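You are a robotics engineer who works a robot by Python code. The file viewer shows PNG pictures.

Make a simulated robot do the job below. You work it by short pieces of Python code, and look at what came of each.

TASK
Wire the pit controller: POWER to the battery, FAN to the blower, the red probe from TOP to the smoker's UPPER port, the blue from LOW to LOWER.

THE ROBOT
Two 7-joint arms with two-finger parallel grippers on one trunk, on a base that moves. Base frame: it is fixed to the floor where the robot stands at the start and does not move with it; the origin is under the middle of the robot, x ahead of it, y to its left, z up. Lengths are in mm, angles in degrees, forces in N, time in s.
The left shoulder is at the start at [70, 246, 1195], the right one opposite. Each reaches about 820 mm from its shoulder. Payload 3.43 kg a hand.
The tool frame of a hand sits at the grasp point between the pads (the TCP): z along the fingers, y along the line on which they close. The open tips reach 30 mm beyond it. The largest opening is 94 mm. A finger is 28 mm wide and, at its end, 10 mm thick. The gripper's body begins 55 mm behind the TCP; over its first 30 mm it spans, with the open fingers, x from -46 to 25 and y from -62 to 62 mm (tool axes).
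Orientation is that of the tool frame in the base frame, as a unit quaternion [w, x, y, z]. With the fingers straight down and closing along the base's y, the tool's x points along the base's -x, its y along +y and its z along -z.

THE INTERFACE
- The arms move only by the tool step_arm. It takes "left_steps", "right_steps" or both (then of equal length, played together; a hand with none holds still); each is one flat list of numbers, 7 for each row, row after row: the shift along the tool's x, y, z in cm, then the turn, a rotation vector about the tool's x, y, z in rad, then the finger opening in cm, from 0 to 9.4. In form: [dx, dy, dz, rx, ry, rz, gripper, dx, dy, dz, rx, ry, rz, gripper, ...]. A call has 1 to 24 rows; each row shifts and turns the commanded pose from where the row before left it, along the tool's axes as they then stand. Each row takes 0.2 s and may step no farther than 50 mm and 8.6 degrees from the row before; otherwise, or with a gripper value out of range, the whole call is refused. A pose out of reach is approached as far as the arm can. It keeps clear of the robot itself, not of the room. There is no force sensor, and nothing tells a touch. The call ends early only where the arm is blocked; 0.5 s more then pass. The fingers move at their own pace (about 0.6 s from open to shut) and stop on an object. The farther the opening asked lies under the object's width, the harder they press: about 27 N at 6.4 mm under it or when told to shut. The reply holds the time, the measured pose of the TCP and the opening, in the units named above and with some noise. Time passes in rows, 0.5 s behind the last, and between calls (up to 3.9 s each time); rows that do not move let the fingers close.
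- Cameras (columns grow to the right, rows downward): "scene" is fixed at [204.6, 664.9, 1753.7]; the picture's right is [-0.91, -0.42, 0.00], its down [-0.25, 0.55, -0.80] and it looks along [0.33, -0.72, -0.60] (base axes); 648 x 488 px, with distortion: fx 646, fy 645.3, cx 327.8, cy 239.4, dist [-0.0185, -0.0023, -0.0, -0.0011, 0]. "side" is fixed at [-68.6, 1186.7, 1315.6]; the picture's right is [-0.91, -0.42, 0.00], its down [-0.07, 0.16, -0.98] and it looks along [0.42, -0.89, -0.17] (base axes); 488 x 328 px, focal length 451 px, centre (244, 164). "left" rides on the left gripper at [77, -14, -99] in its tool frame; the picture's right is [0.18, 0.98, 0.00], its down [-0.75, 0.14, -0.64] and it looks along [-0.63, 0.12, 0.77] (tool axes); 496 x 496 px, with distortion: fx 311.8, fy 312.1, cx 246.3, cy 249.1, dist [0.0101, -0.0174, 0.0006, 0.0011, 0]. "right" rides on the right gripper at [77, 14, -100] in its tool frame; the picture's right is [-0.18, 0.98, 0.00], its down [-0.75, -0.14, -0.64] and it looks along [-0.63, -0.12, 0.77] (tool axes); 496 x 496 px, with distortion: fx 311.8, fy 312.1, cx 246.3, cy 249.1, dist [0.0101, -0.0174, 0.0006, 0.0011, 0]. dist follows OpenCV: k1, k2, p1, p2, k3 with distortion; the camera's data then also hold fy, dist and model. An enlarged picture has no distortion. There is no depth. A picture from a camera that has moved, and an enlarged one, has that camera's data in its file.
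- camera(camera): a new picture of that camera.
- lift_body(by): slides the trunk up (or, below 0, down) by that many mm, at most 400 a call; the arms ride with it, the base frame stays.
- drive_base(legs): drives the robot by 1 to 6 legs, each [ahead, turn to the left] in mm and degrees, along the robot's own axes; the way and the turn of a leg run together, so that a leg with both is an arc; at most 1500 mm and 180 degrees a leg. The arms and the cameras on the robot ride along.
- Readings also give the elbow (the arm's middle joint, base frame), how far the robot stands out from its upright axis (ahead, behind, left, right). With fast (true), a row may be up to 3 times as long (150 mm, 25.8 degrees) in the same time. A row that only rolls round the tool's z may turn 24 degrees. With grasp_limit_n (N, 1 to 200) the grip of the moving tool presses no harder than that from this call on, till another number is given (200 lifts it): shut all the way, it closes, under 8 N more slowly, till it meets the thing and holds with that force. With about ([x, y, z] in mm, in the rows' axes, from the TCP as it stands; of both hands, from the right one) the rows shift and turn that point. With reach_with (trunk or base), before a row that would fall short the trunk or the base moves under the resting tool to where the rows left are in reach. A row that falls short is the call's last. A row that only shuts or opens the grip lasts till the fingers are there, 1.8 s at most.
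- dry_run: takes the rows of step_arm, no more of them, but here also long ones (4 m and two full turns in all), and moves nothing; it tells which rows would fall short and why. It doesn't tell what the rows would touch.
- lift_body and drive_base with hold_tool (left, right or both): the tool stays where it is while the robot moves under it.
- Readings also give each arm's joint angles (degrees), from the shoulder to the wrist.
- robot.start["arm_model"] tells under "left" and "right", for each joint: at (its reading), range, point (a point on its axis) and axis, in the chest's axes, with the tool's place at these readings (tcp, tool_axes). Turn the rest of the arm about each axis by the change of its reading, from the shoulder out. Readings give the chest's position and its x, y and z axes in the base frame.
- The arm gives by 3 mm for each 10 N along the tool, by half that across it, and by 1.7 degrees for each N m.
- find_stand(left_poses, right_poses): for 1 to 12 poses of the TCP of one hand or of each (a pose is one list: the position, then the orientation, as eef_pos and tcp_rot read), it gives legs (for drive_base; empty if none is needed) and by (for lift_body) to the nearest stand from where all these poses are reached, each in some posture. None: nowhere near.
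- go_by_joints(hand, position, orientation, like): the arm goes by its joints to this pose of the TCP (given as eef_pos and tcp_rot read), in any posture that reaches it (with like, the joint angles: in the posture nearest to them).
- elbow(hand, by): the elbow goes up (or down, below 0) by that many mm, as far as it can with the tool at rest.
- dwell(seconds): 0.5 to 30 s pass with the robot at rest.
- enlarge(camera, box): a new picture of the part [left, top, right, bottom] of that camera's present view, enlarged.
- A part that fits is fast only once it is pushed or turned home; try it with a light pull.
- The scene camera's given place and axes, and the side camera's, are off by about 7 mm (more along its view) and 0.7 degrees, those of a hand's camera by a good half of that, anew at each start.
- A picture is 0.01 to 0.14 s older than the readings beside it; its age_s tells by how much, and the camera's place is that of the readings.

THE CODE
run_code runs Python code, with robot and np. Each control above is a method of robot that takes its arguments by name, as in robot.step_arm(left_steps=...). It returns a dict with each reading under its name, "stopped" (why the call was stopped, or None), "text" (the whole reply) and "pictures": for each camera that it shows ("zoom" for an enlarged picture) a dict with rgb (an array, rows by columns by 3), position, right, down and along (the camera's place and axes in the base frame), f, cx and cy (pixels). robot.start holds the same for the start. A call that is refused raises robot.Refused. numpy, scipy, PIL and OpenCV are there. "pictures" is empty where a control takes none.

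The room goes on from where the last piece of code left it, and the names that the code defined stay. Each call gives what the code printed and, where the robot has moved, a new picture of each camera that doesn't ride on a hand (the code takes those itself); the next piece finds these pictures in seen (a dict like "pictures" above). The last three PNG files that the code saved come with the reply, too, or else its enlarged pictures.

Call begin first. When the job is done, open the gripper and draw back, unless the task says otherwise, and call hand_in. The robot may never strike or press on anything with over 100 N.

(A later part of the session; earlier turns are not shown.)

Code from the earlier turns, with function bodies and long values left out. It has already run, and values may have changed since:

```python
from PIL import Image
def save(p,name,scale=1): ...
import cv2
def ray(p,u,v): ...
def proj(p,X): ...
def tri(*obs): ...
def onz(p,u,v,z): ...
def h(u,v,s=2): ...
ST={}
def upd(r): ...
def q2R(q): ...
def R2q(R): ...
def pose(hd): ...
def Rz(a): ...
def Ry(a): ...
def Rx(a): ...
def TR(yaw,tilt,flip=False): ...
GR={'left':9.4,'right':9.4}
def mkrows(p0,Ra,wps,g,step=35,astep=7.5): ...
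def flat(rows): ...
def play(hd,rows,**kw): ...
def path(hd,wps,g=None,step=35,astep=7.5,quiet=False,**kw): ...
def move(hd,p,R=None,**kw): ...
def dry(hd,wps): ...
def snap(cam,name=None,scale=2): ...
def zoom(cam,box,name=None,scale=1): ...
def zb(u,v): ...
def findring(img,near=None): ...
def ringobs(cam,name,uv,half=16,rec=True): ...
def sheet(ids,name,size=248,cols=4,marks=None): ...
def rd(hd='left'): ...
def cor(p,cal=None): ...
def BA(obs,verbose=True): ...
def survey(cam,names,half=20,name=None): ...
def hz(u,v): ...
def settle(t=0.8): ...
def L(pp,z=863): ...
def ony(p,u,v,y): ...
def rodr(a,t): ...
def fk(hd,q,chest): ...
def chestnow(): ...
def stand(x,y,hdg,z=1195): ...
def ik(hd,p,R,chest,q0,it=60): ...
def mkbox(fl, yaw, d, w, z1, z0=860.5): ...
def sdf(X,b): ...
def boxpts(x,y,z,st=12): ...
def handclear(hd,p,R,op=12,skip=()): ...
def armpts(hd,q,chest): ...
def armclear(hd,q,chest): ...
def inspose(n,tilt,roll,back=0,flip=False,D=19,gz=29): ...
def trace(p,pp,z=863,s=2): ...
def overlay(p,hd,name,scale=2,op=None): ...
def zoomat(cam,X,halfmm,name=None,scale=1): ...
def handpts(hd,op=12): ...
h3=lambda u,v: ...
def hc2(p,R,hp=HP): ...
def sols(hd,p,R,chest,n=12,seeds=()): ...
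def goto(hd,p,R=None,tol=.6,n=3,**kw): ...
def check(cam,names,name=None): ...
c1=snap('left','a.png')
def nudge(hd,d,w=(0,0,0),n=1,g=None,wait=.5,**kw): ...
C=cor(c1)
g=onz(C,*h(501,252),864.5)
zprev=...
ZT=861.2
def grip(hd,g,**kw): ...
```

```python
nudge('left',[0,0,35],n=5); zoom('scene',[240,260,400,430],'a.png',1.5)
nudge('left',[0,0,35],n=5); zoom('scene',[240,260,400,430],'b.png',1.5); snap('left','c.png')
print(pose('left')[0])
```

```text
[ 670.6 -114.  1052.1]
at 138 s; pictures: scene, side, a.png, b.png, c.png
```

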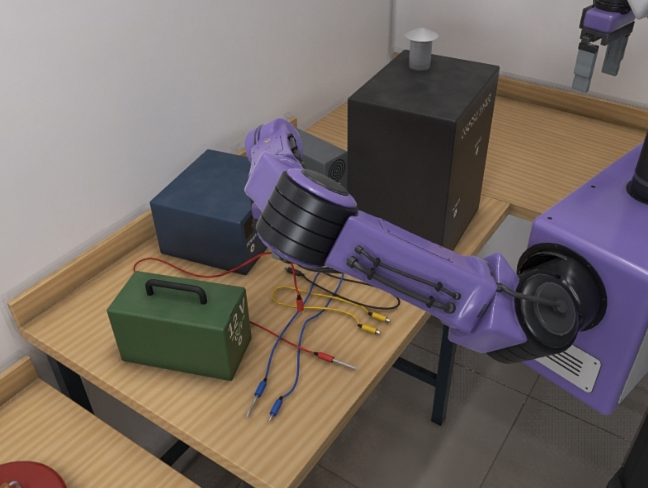

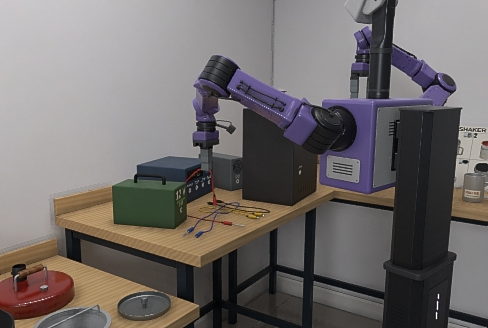

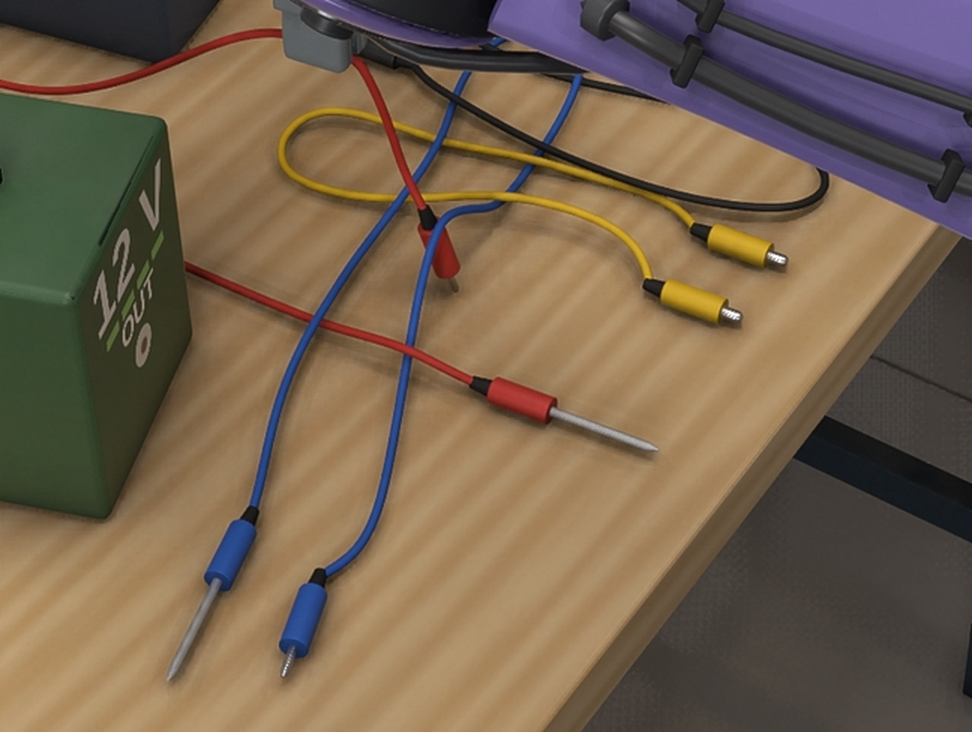

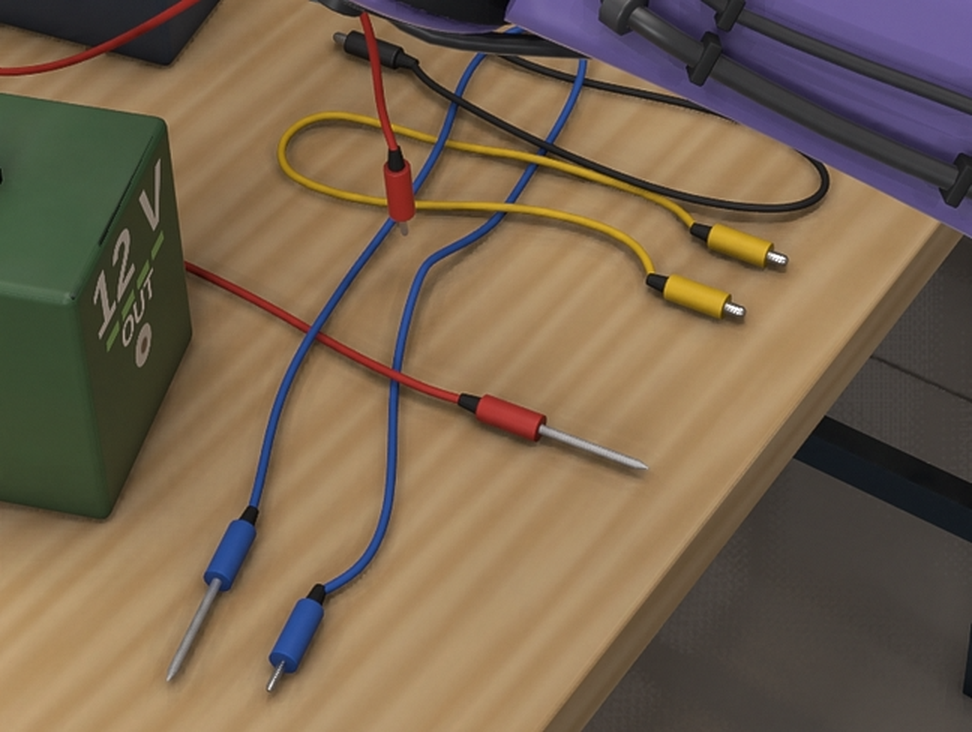

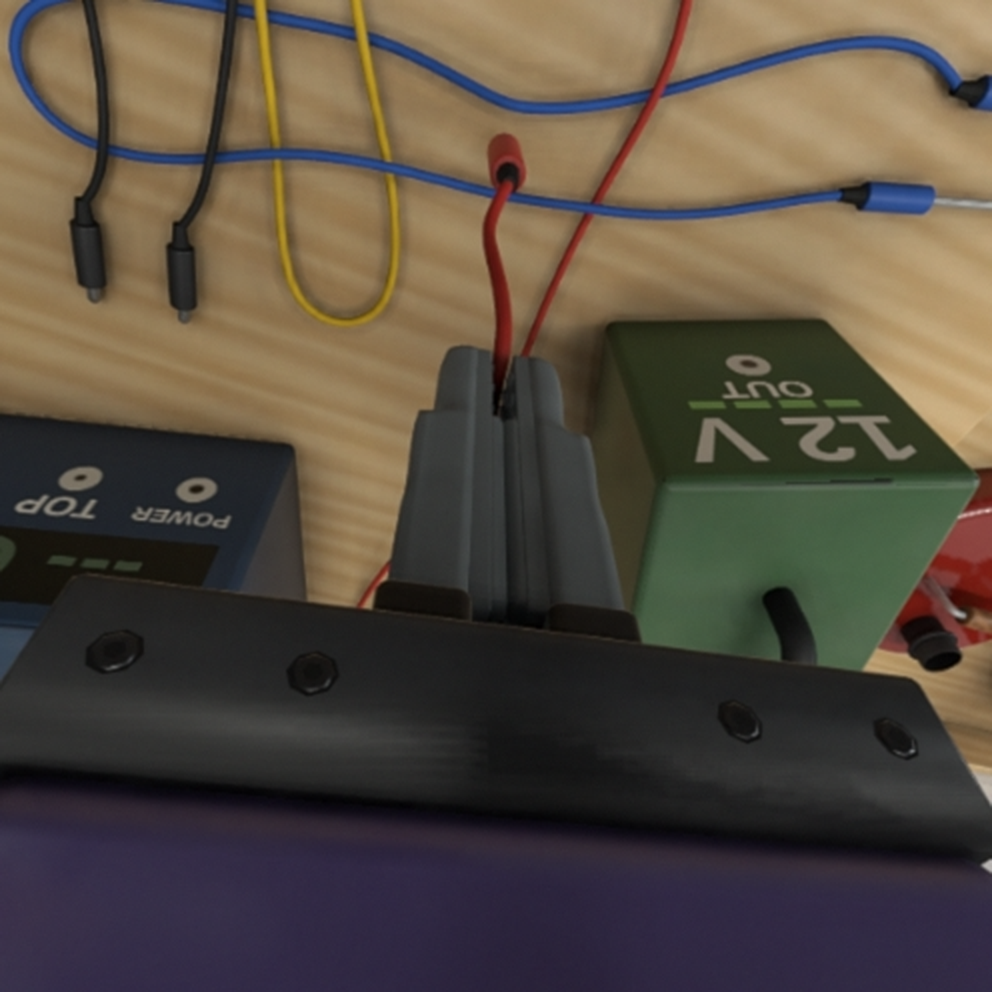

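```python
path('left',[([528,-113,1052],TR(0,0))],step=15); settle(1.5)
path('left',[([535,-113,1030],TR(0,0)),([562,-113,1008],TR(0,0)),([595,-113,972],TR(0,0)),([618,-113,935],TR(0,0)),([630,-113,902],TR(0,0))],step=8); settle(.5)
zoom('scene',[240,260,400,430],'a.png',1.5)
grip('left',2.4)
move('left',[630,-105,1000],TR(0,0),step=15); settle()
c2=snap('left','b.png')
```

```text
left at [ 526.7 -112.1 1051.7] err [-1.3  0.9 -0.3] rot err [0.23 0.11 0.23] open 3.2
left at [ 630.8 -113.5  903.9] err [ 0.8 -0.5  1.9] rot err [-0.11 -0.23  0.  ] open 3.3
opening 24.8 [ 630.9 -113.7  903.7]
left at [ 629.8 -103.3  999.2] err [-0.2  1.7 -0.8] rot err [-0.23 -0.23  0.  ] open 24.8
at 152 s; pictures: scene, side, a.png, b.png
```

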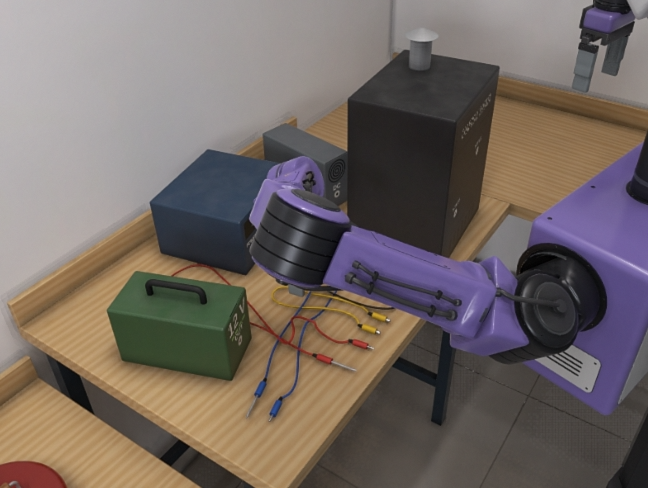

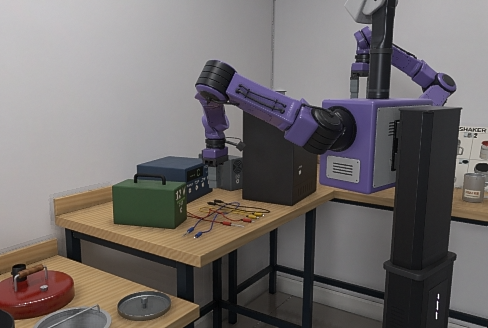

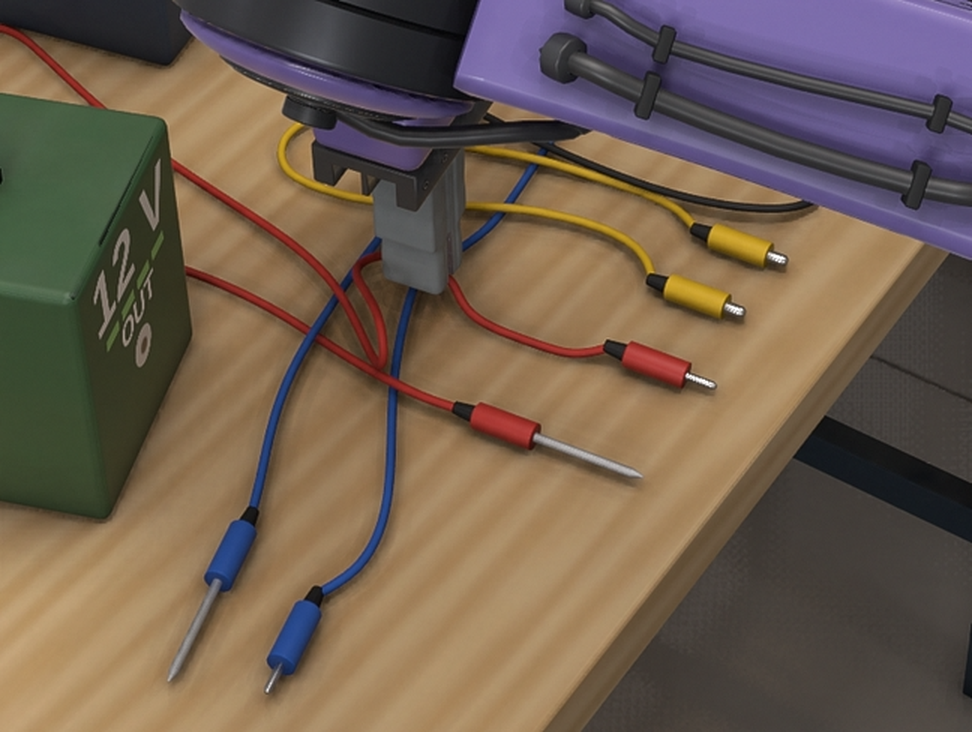

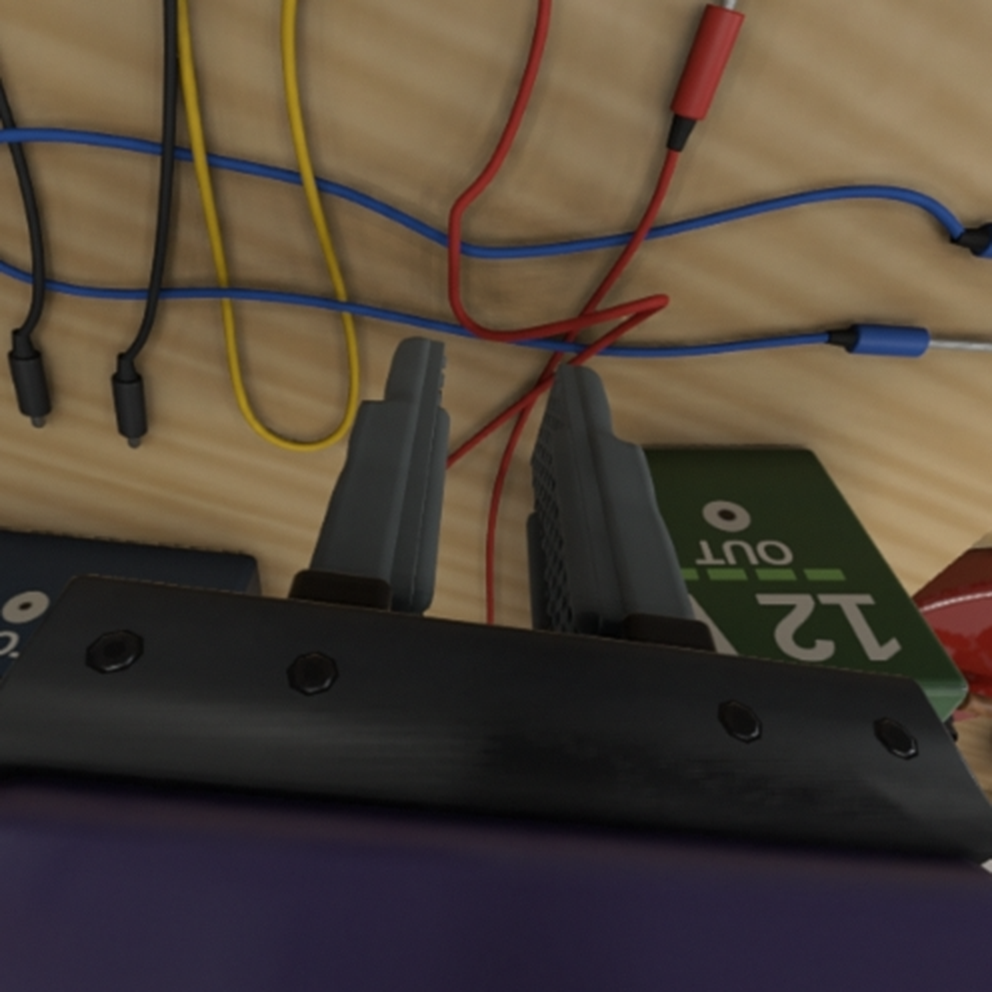

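```python
goto('left',[740,-125,1050],TR(0,10),n=0); c3=snap('left','a.png')
def grid(p,name,z=None,xs=range(400,1101,50),ys=range(-600,251,50),scale=2):
    z=ZT+2 if z is None else z
    im=cv2.resize(np.asarray(p['rgb']).astype(np.uint8),None,fx=scale,fy=scale,interpolation=cv2.INTER_CUBIC); q=cor(p)
    for x in xs:
        for y in ys:
            X=np.array([x,y,z],float); d=X-q['position']
            if d@q['along']<.55*np.linalg.norm(d): continue
            u,v=(proj(q,X)+.5)*scale
            if 0<u<im.shape[1] and 0<v<im.shape[0]:
                cv2.circle(im,(int(u),int(v)),2,(255,255,255),-1); cv2.putText(im,f'{x},{y}',(int(u)+3,int(v)-3),0,.36,(255,255,255),1,cv2.LINE_AA)
    Image.fromarray(im).save(name)
grid(c3,'a.png',xs=range(550,1001,50),ys=range(-300,51,50))
```

```text
left at [ 738.3 -128.  1050.2] err [-1.7 -3.   0.2] rot [0.34 0.24 0.03] open 24.8 q [125.  36.  44.  83. -44. -80.  80.]
at 154 s; pictures: scene, side, a.png
```

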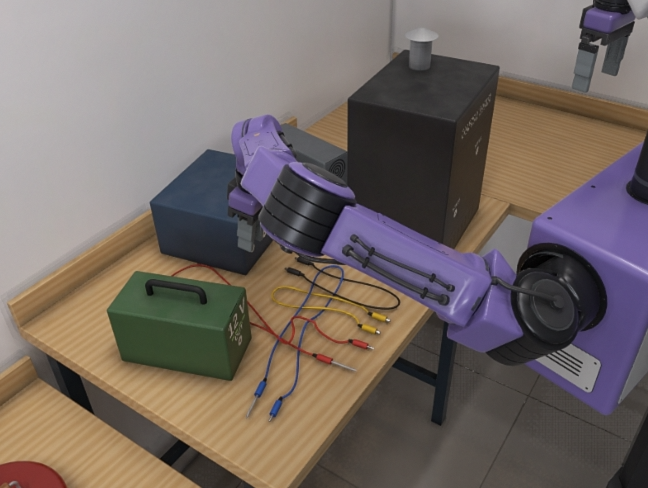

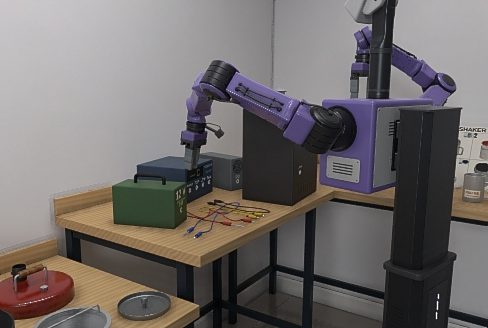

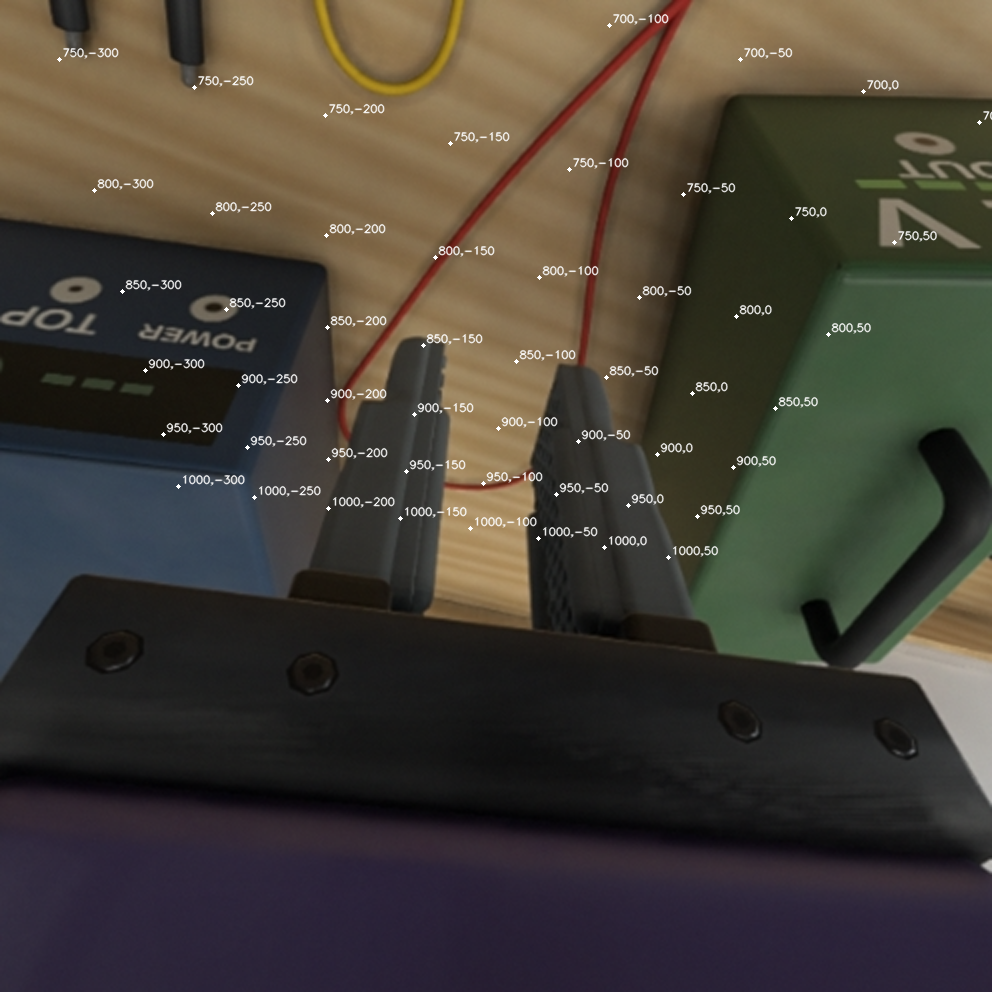

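```python
R_=TR(0,12); tip=np.array([688,-80,ZT+3.4])
pg=tip-30*R_[:,2]
print(hc2(pg,R_,handpts('left',30)))
path('left',[([670,-90,1040],R_)],g=3.0)
goto('left',pg+[0,0,25],R_,n=1,tol=2,step=20); c4=snap('left'); grid(c4,'a.png',xs=range(600,781,20),ys=range(-160,-19,20))
```

```text
{'finger': (1.2, 'table'), 'body': (11.7, 'batt'), 'neck': (30.6, 'batt'), 'cam': (101.4, 'batt'), 'wrist': (60.8, 'batt')}
left at [ 669.9  -90.  1039.1] err [-0.1  0.  -0.9] rot err [-0.47 -0.29  0.07] open 30.6
left at [682.5 -79.6 917.9] err [ 0.74  0.4  -1.04] rot [0.09 0.29 0.24] open 30.6 q [121.  45.  35. 103. -70. -61.  89.]
at 159 s; pictures: scene, side, a.png
```

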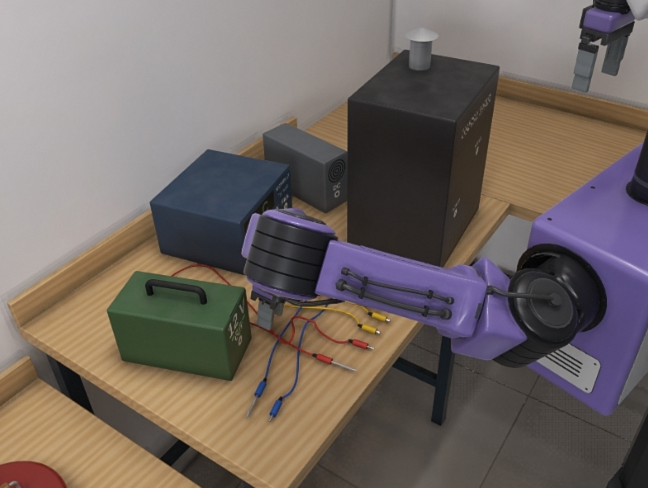

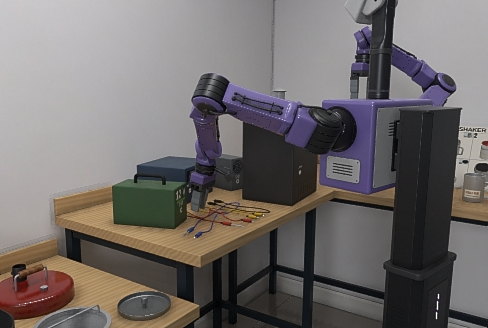

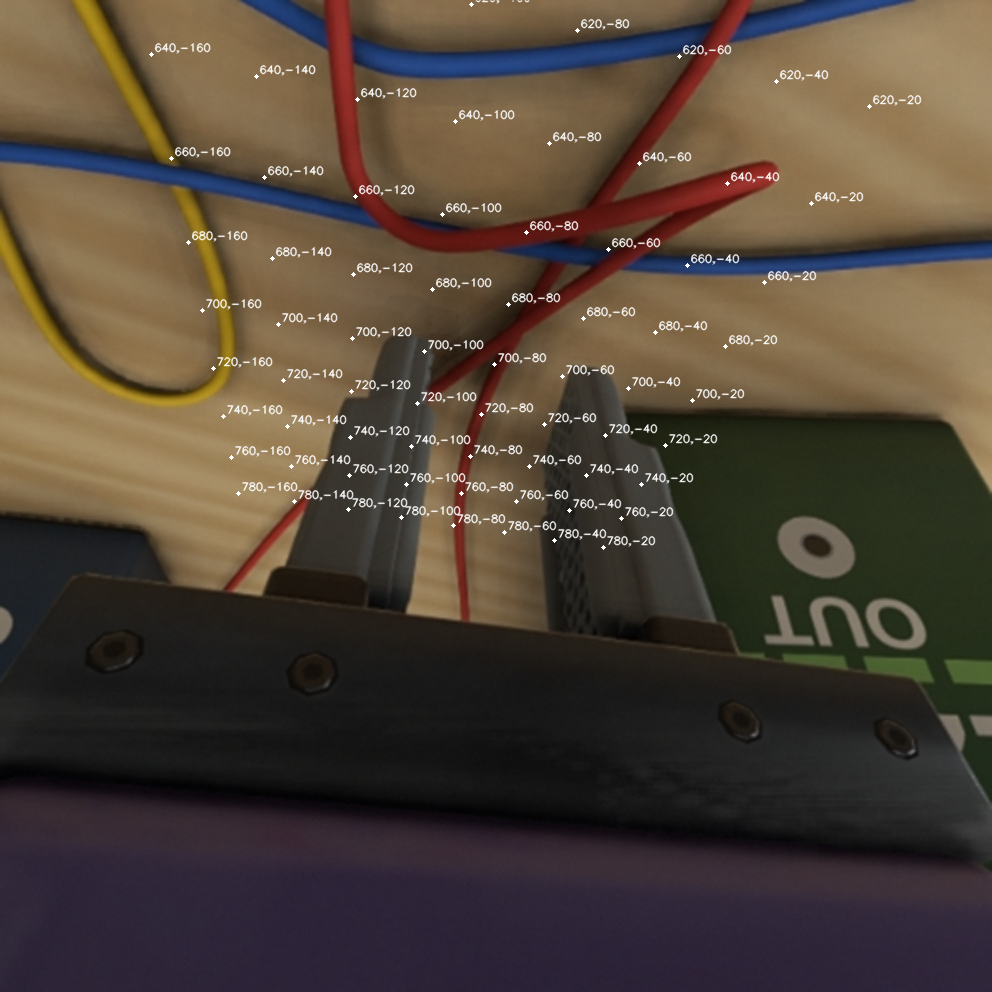

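```python
d=pg+[1,2,0]-pose('left')[0]; nudge('left',d+[0,0,-.5],n=5); print(pose('left')[0],pg)
grip('left',0,grasp_limit_n=20)
nudge('left',[0,-15,60],n=7); snap('left','a.png')
nudge('left',[0,-10,70],n=8); zoom('scene',[220,240,400,430],'b.png',1.5)
nudge('left',[10,0,40],n=5); snap('left','c.png')
```

```text
[682.7 -78.7 894.9] [681.76 -80.   893.94]
opening 3.7 [683. -79. 895.]
at 171 s; pictures: scene, side, a.png, b.png, c.png
```

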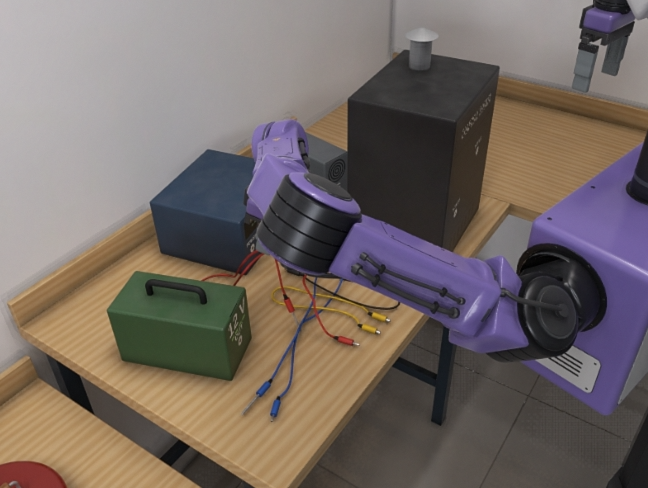

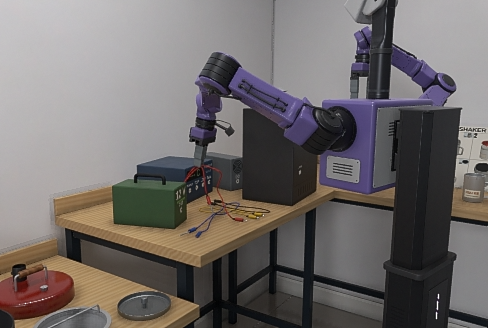

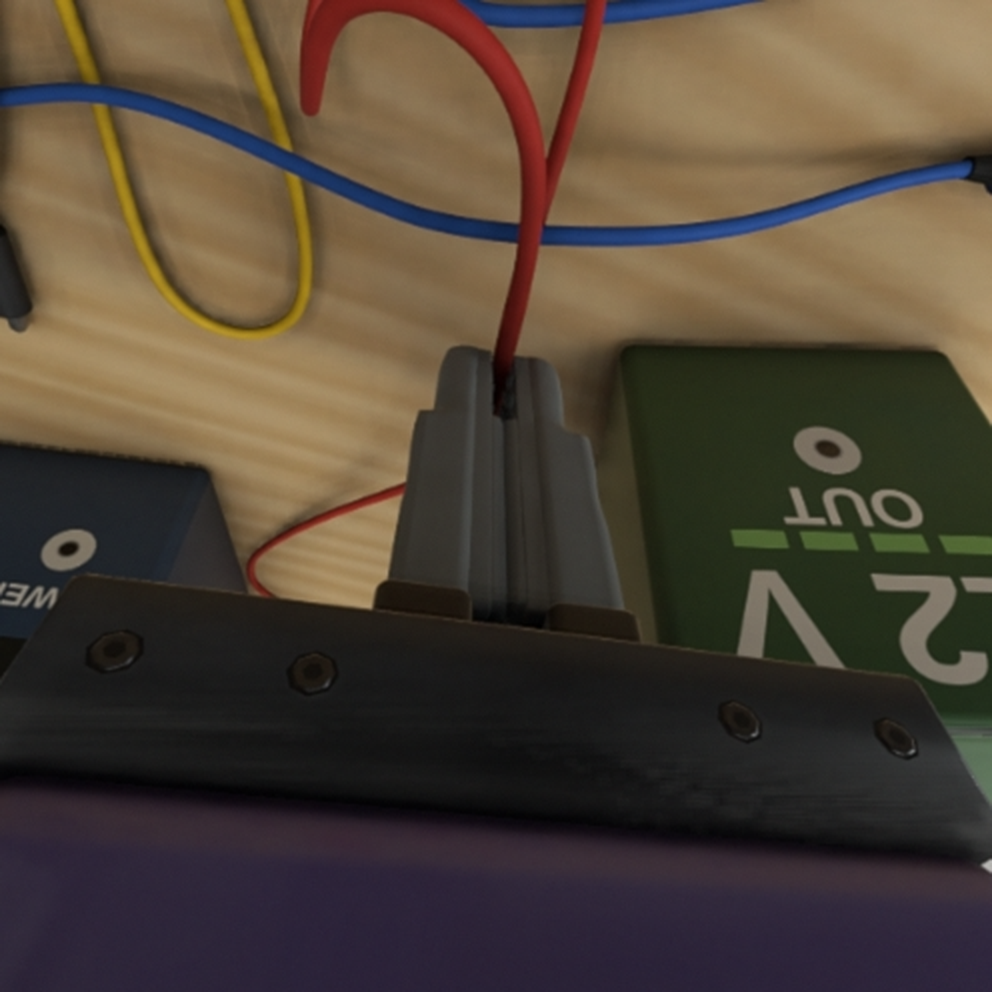

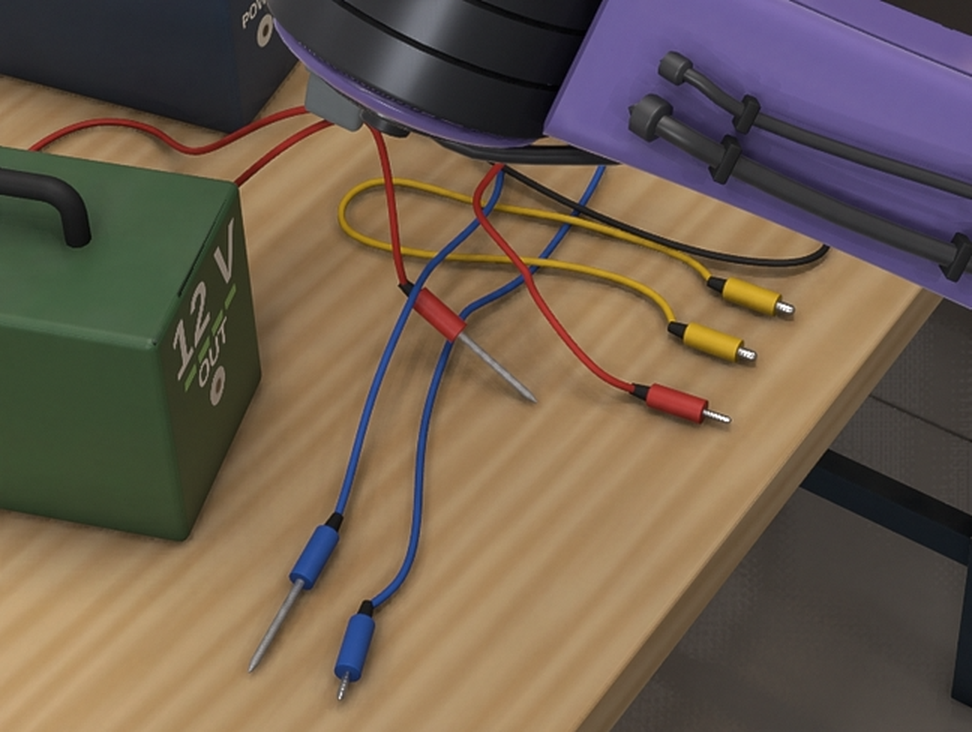

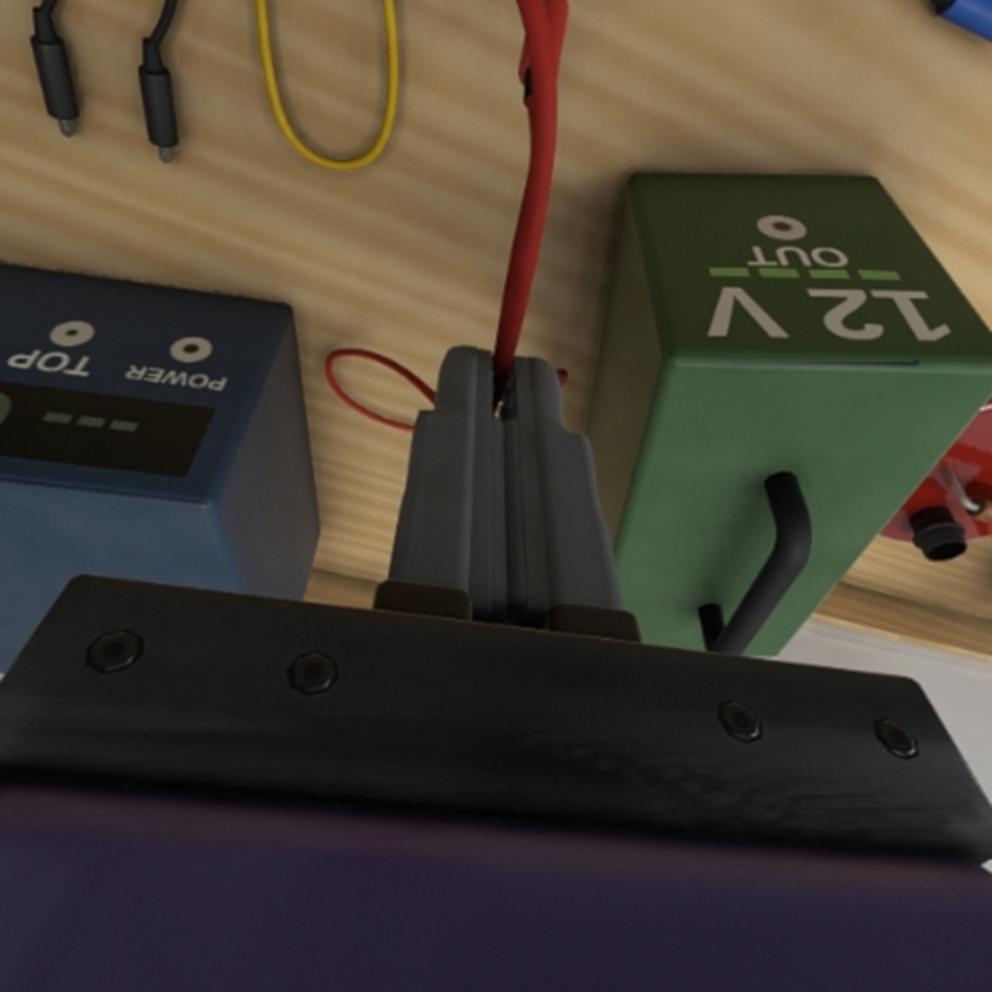

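```python
nudge('left',[-10,0,30],n=5,wait=1); zoom('scene',[220,240,400,430],'a.png',1.8); zoom('side',[175,150,275,245],'b.png',3); print(pose('left')[0])
```

```text
[ 682.  -105.9 1095.5]
at 174 s; pictures: scene, side, a.png, b.png
```

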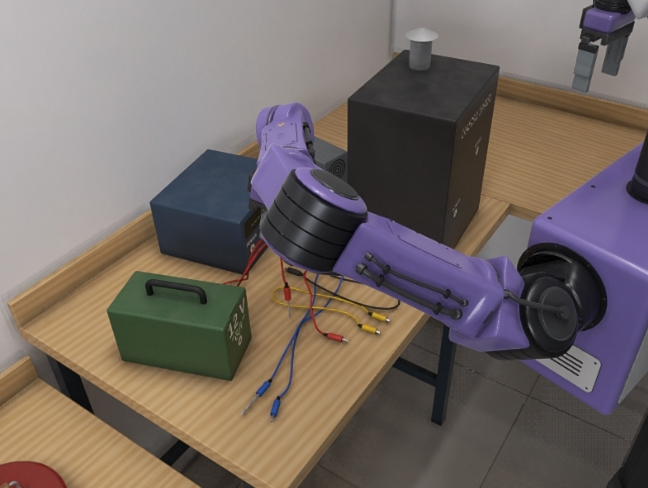

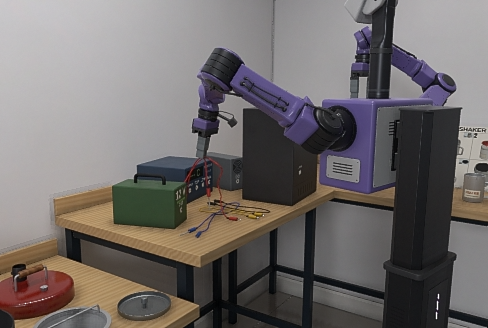

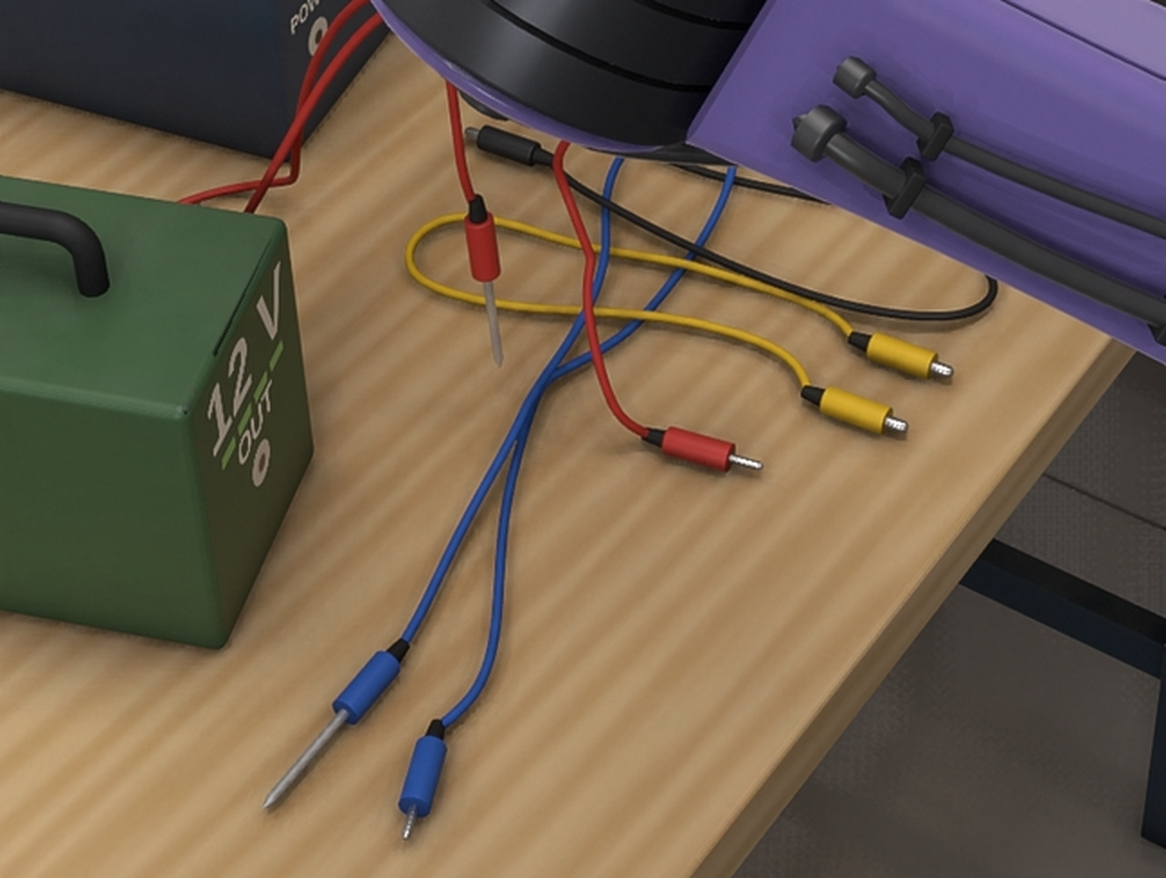

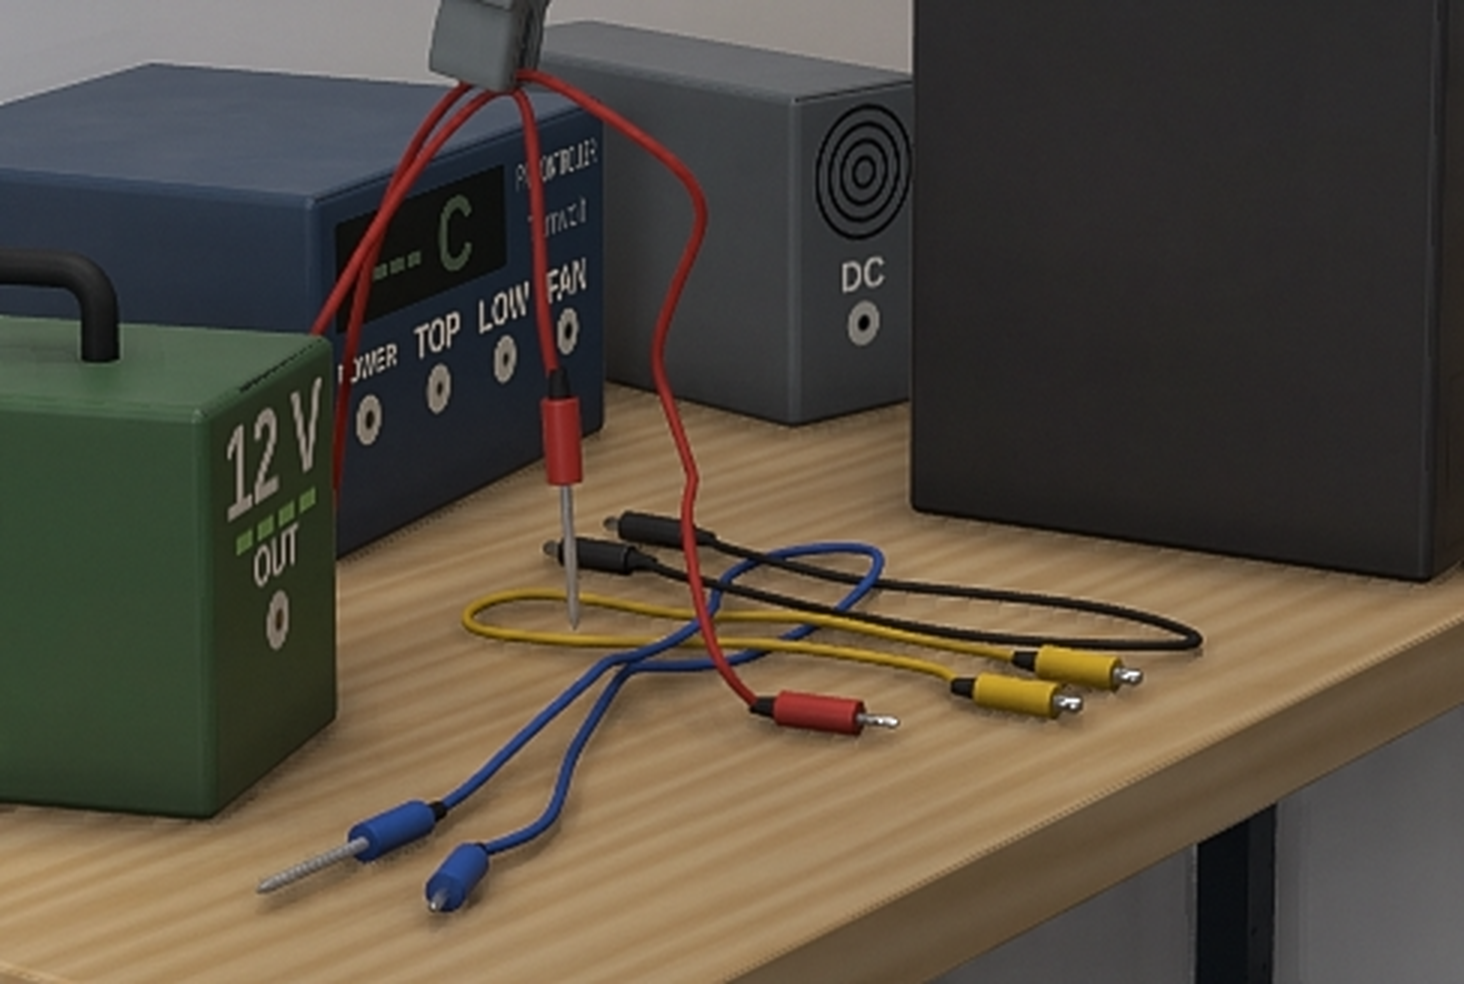

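```python
R_=TR(0,12)
path('left',[([600,-75,1100],R_),([515,-50,1100],R_)],step=12); settle(1.5)
zoom('side',[175,150,275,245],'a.png',2)
path('left',[([522,-50,1075],R_),([560,-58,1055],R_),([605,-70,1015],R_),([645,-85,965],R_),([672,-92,925],R_),([682,-96,903],R_)],step=8); settle(.5)
zoom('scene',[220,240,400,430],'b.png',1.5)
grip('left',3.0)
move('left',[660,-105,1020],R_,step=15); move('left',[600,-140,1080],TR(0,0),g=9.4); settle()
c5=snap('left','c.png')
```

```text
left at [ 516.8  -49.9 1098.9] err [ 1.8  0.1 -1.1] rot err [ 0.09 -0.4   0.24] open 3.7
left at [679.1 -95.  901.2] err [-2.9  1.  -1.8] rot err [ 0.13  0.29 -0.1 ] open 3.7
opening 30.6 [679.1 -95.2 900.9]
left at [ 659.9 -104.4 1020.7] err [-0.1  0.6  0.7] rot err [ 0.13  0.29 -0.1 ] open 30.6
left at [ 601.8 -141.4 1080.1] err [ 1.8 -1.4  0.1] rot err [ 0.   -0.34  0.  ] open 93.9
at 198 s; pictures: scene, side, a.png, b.png, c.png
```

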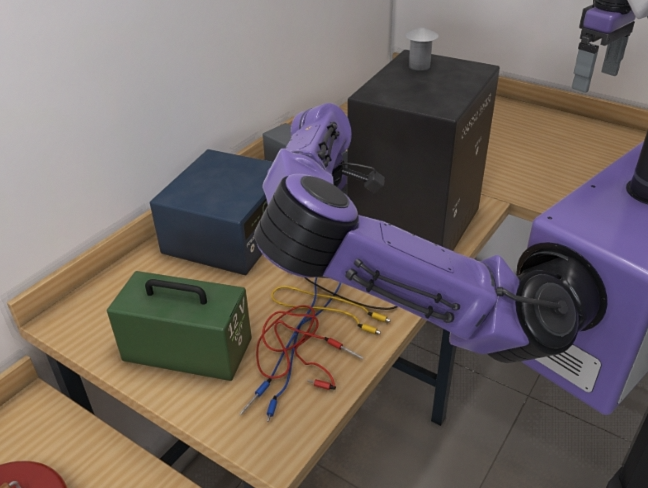

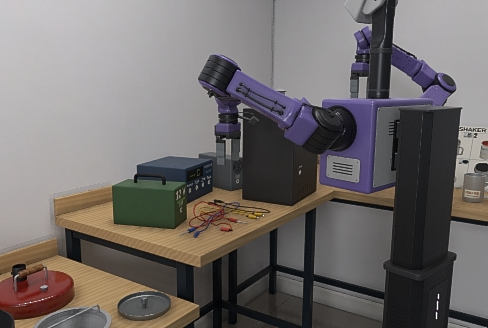

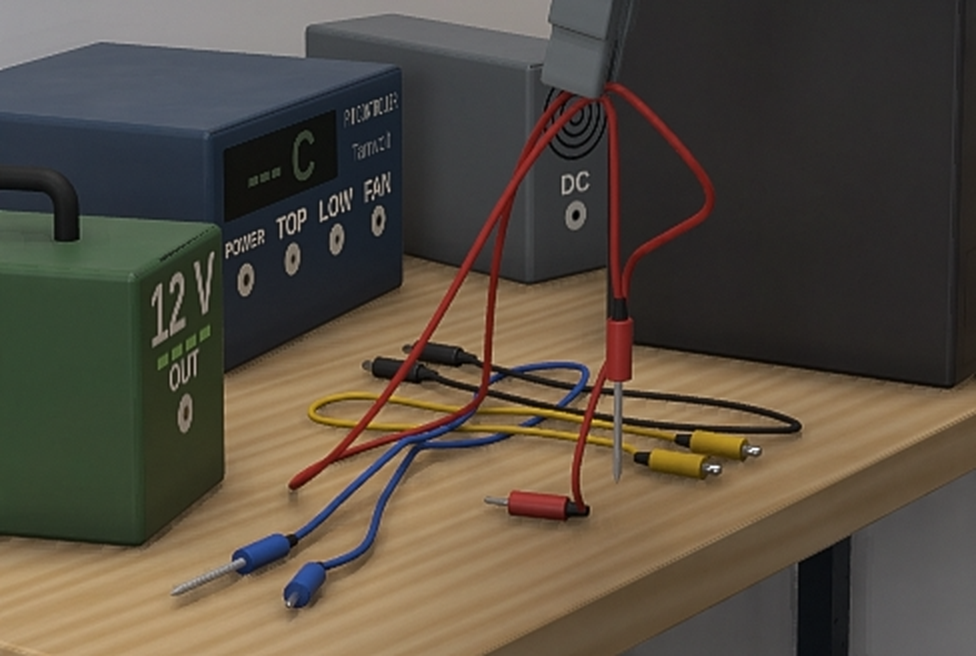

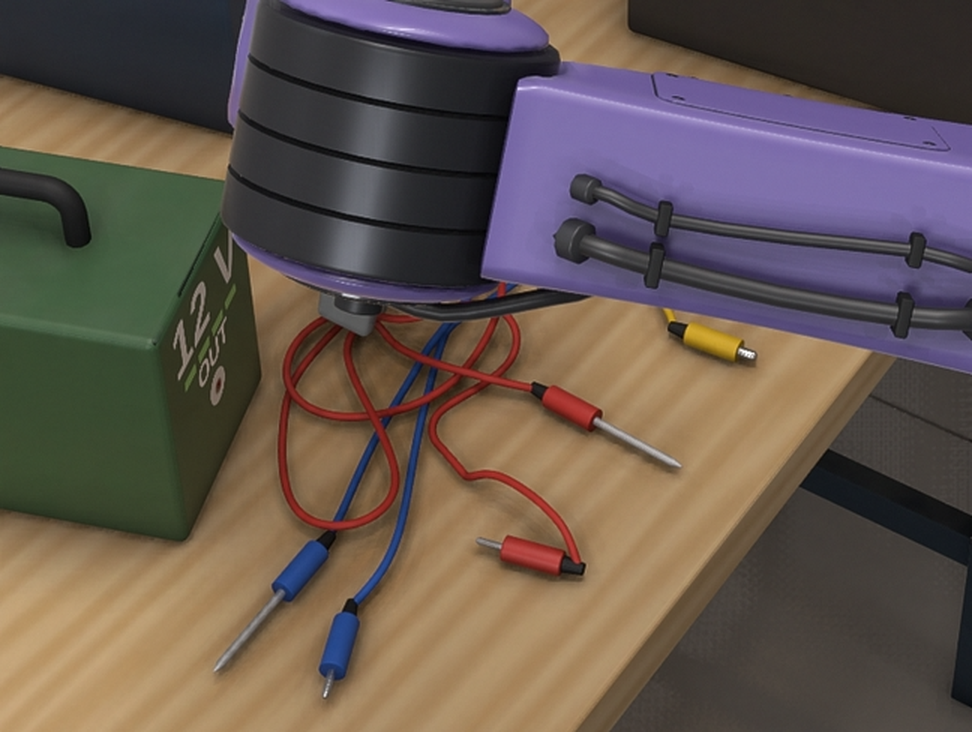

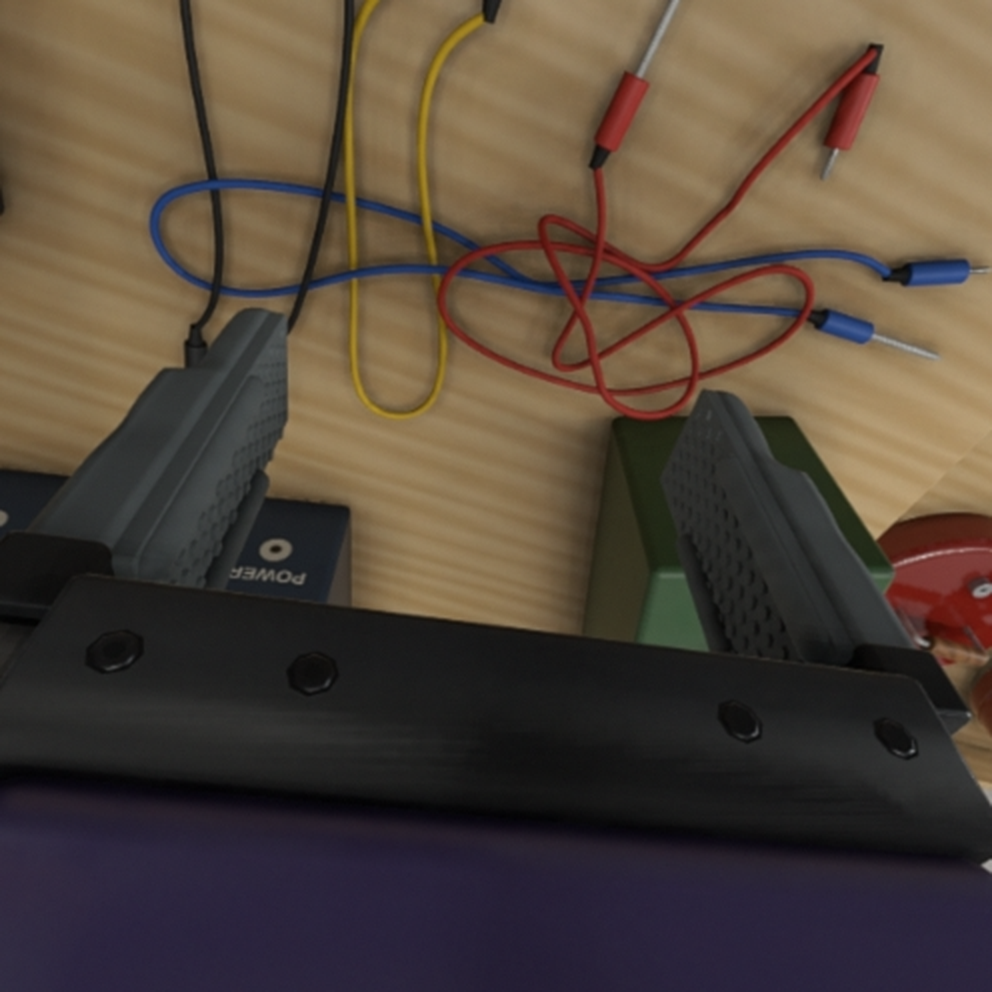

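```python
TH=15
goto('left',[700,-247,960],TR(0,TH),g=3.0,n=0,step=25); settle(.5)
c6=snap('left','a.png'); z=zoomat('left',[722,-247,867],40,'b.png',2); zB=z
```

```text
left at [ 698.3 -246.3  959.4] err [-1.7  0.7 -0.6] rot [-0.24  0.05  0.08] open 29.8 q [110.  21.  51.  81. -60. -70.  97.]
at 201 s; pictures: scene, side, a.png, b.png
```

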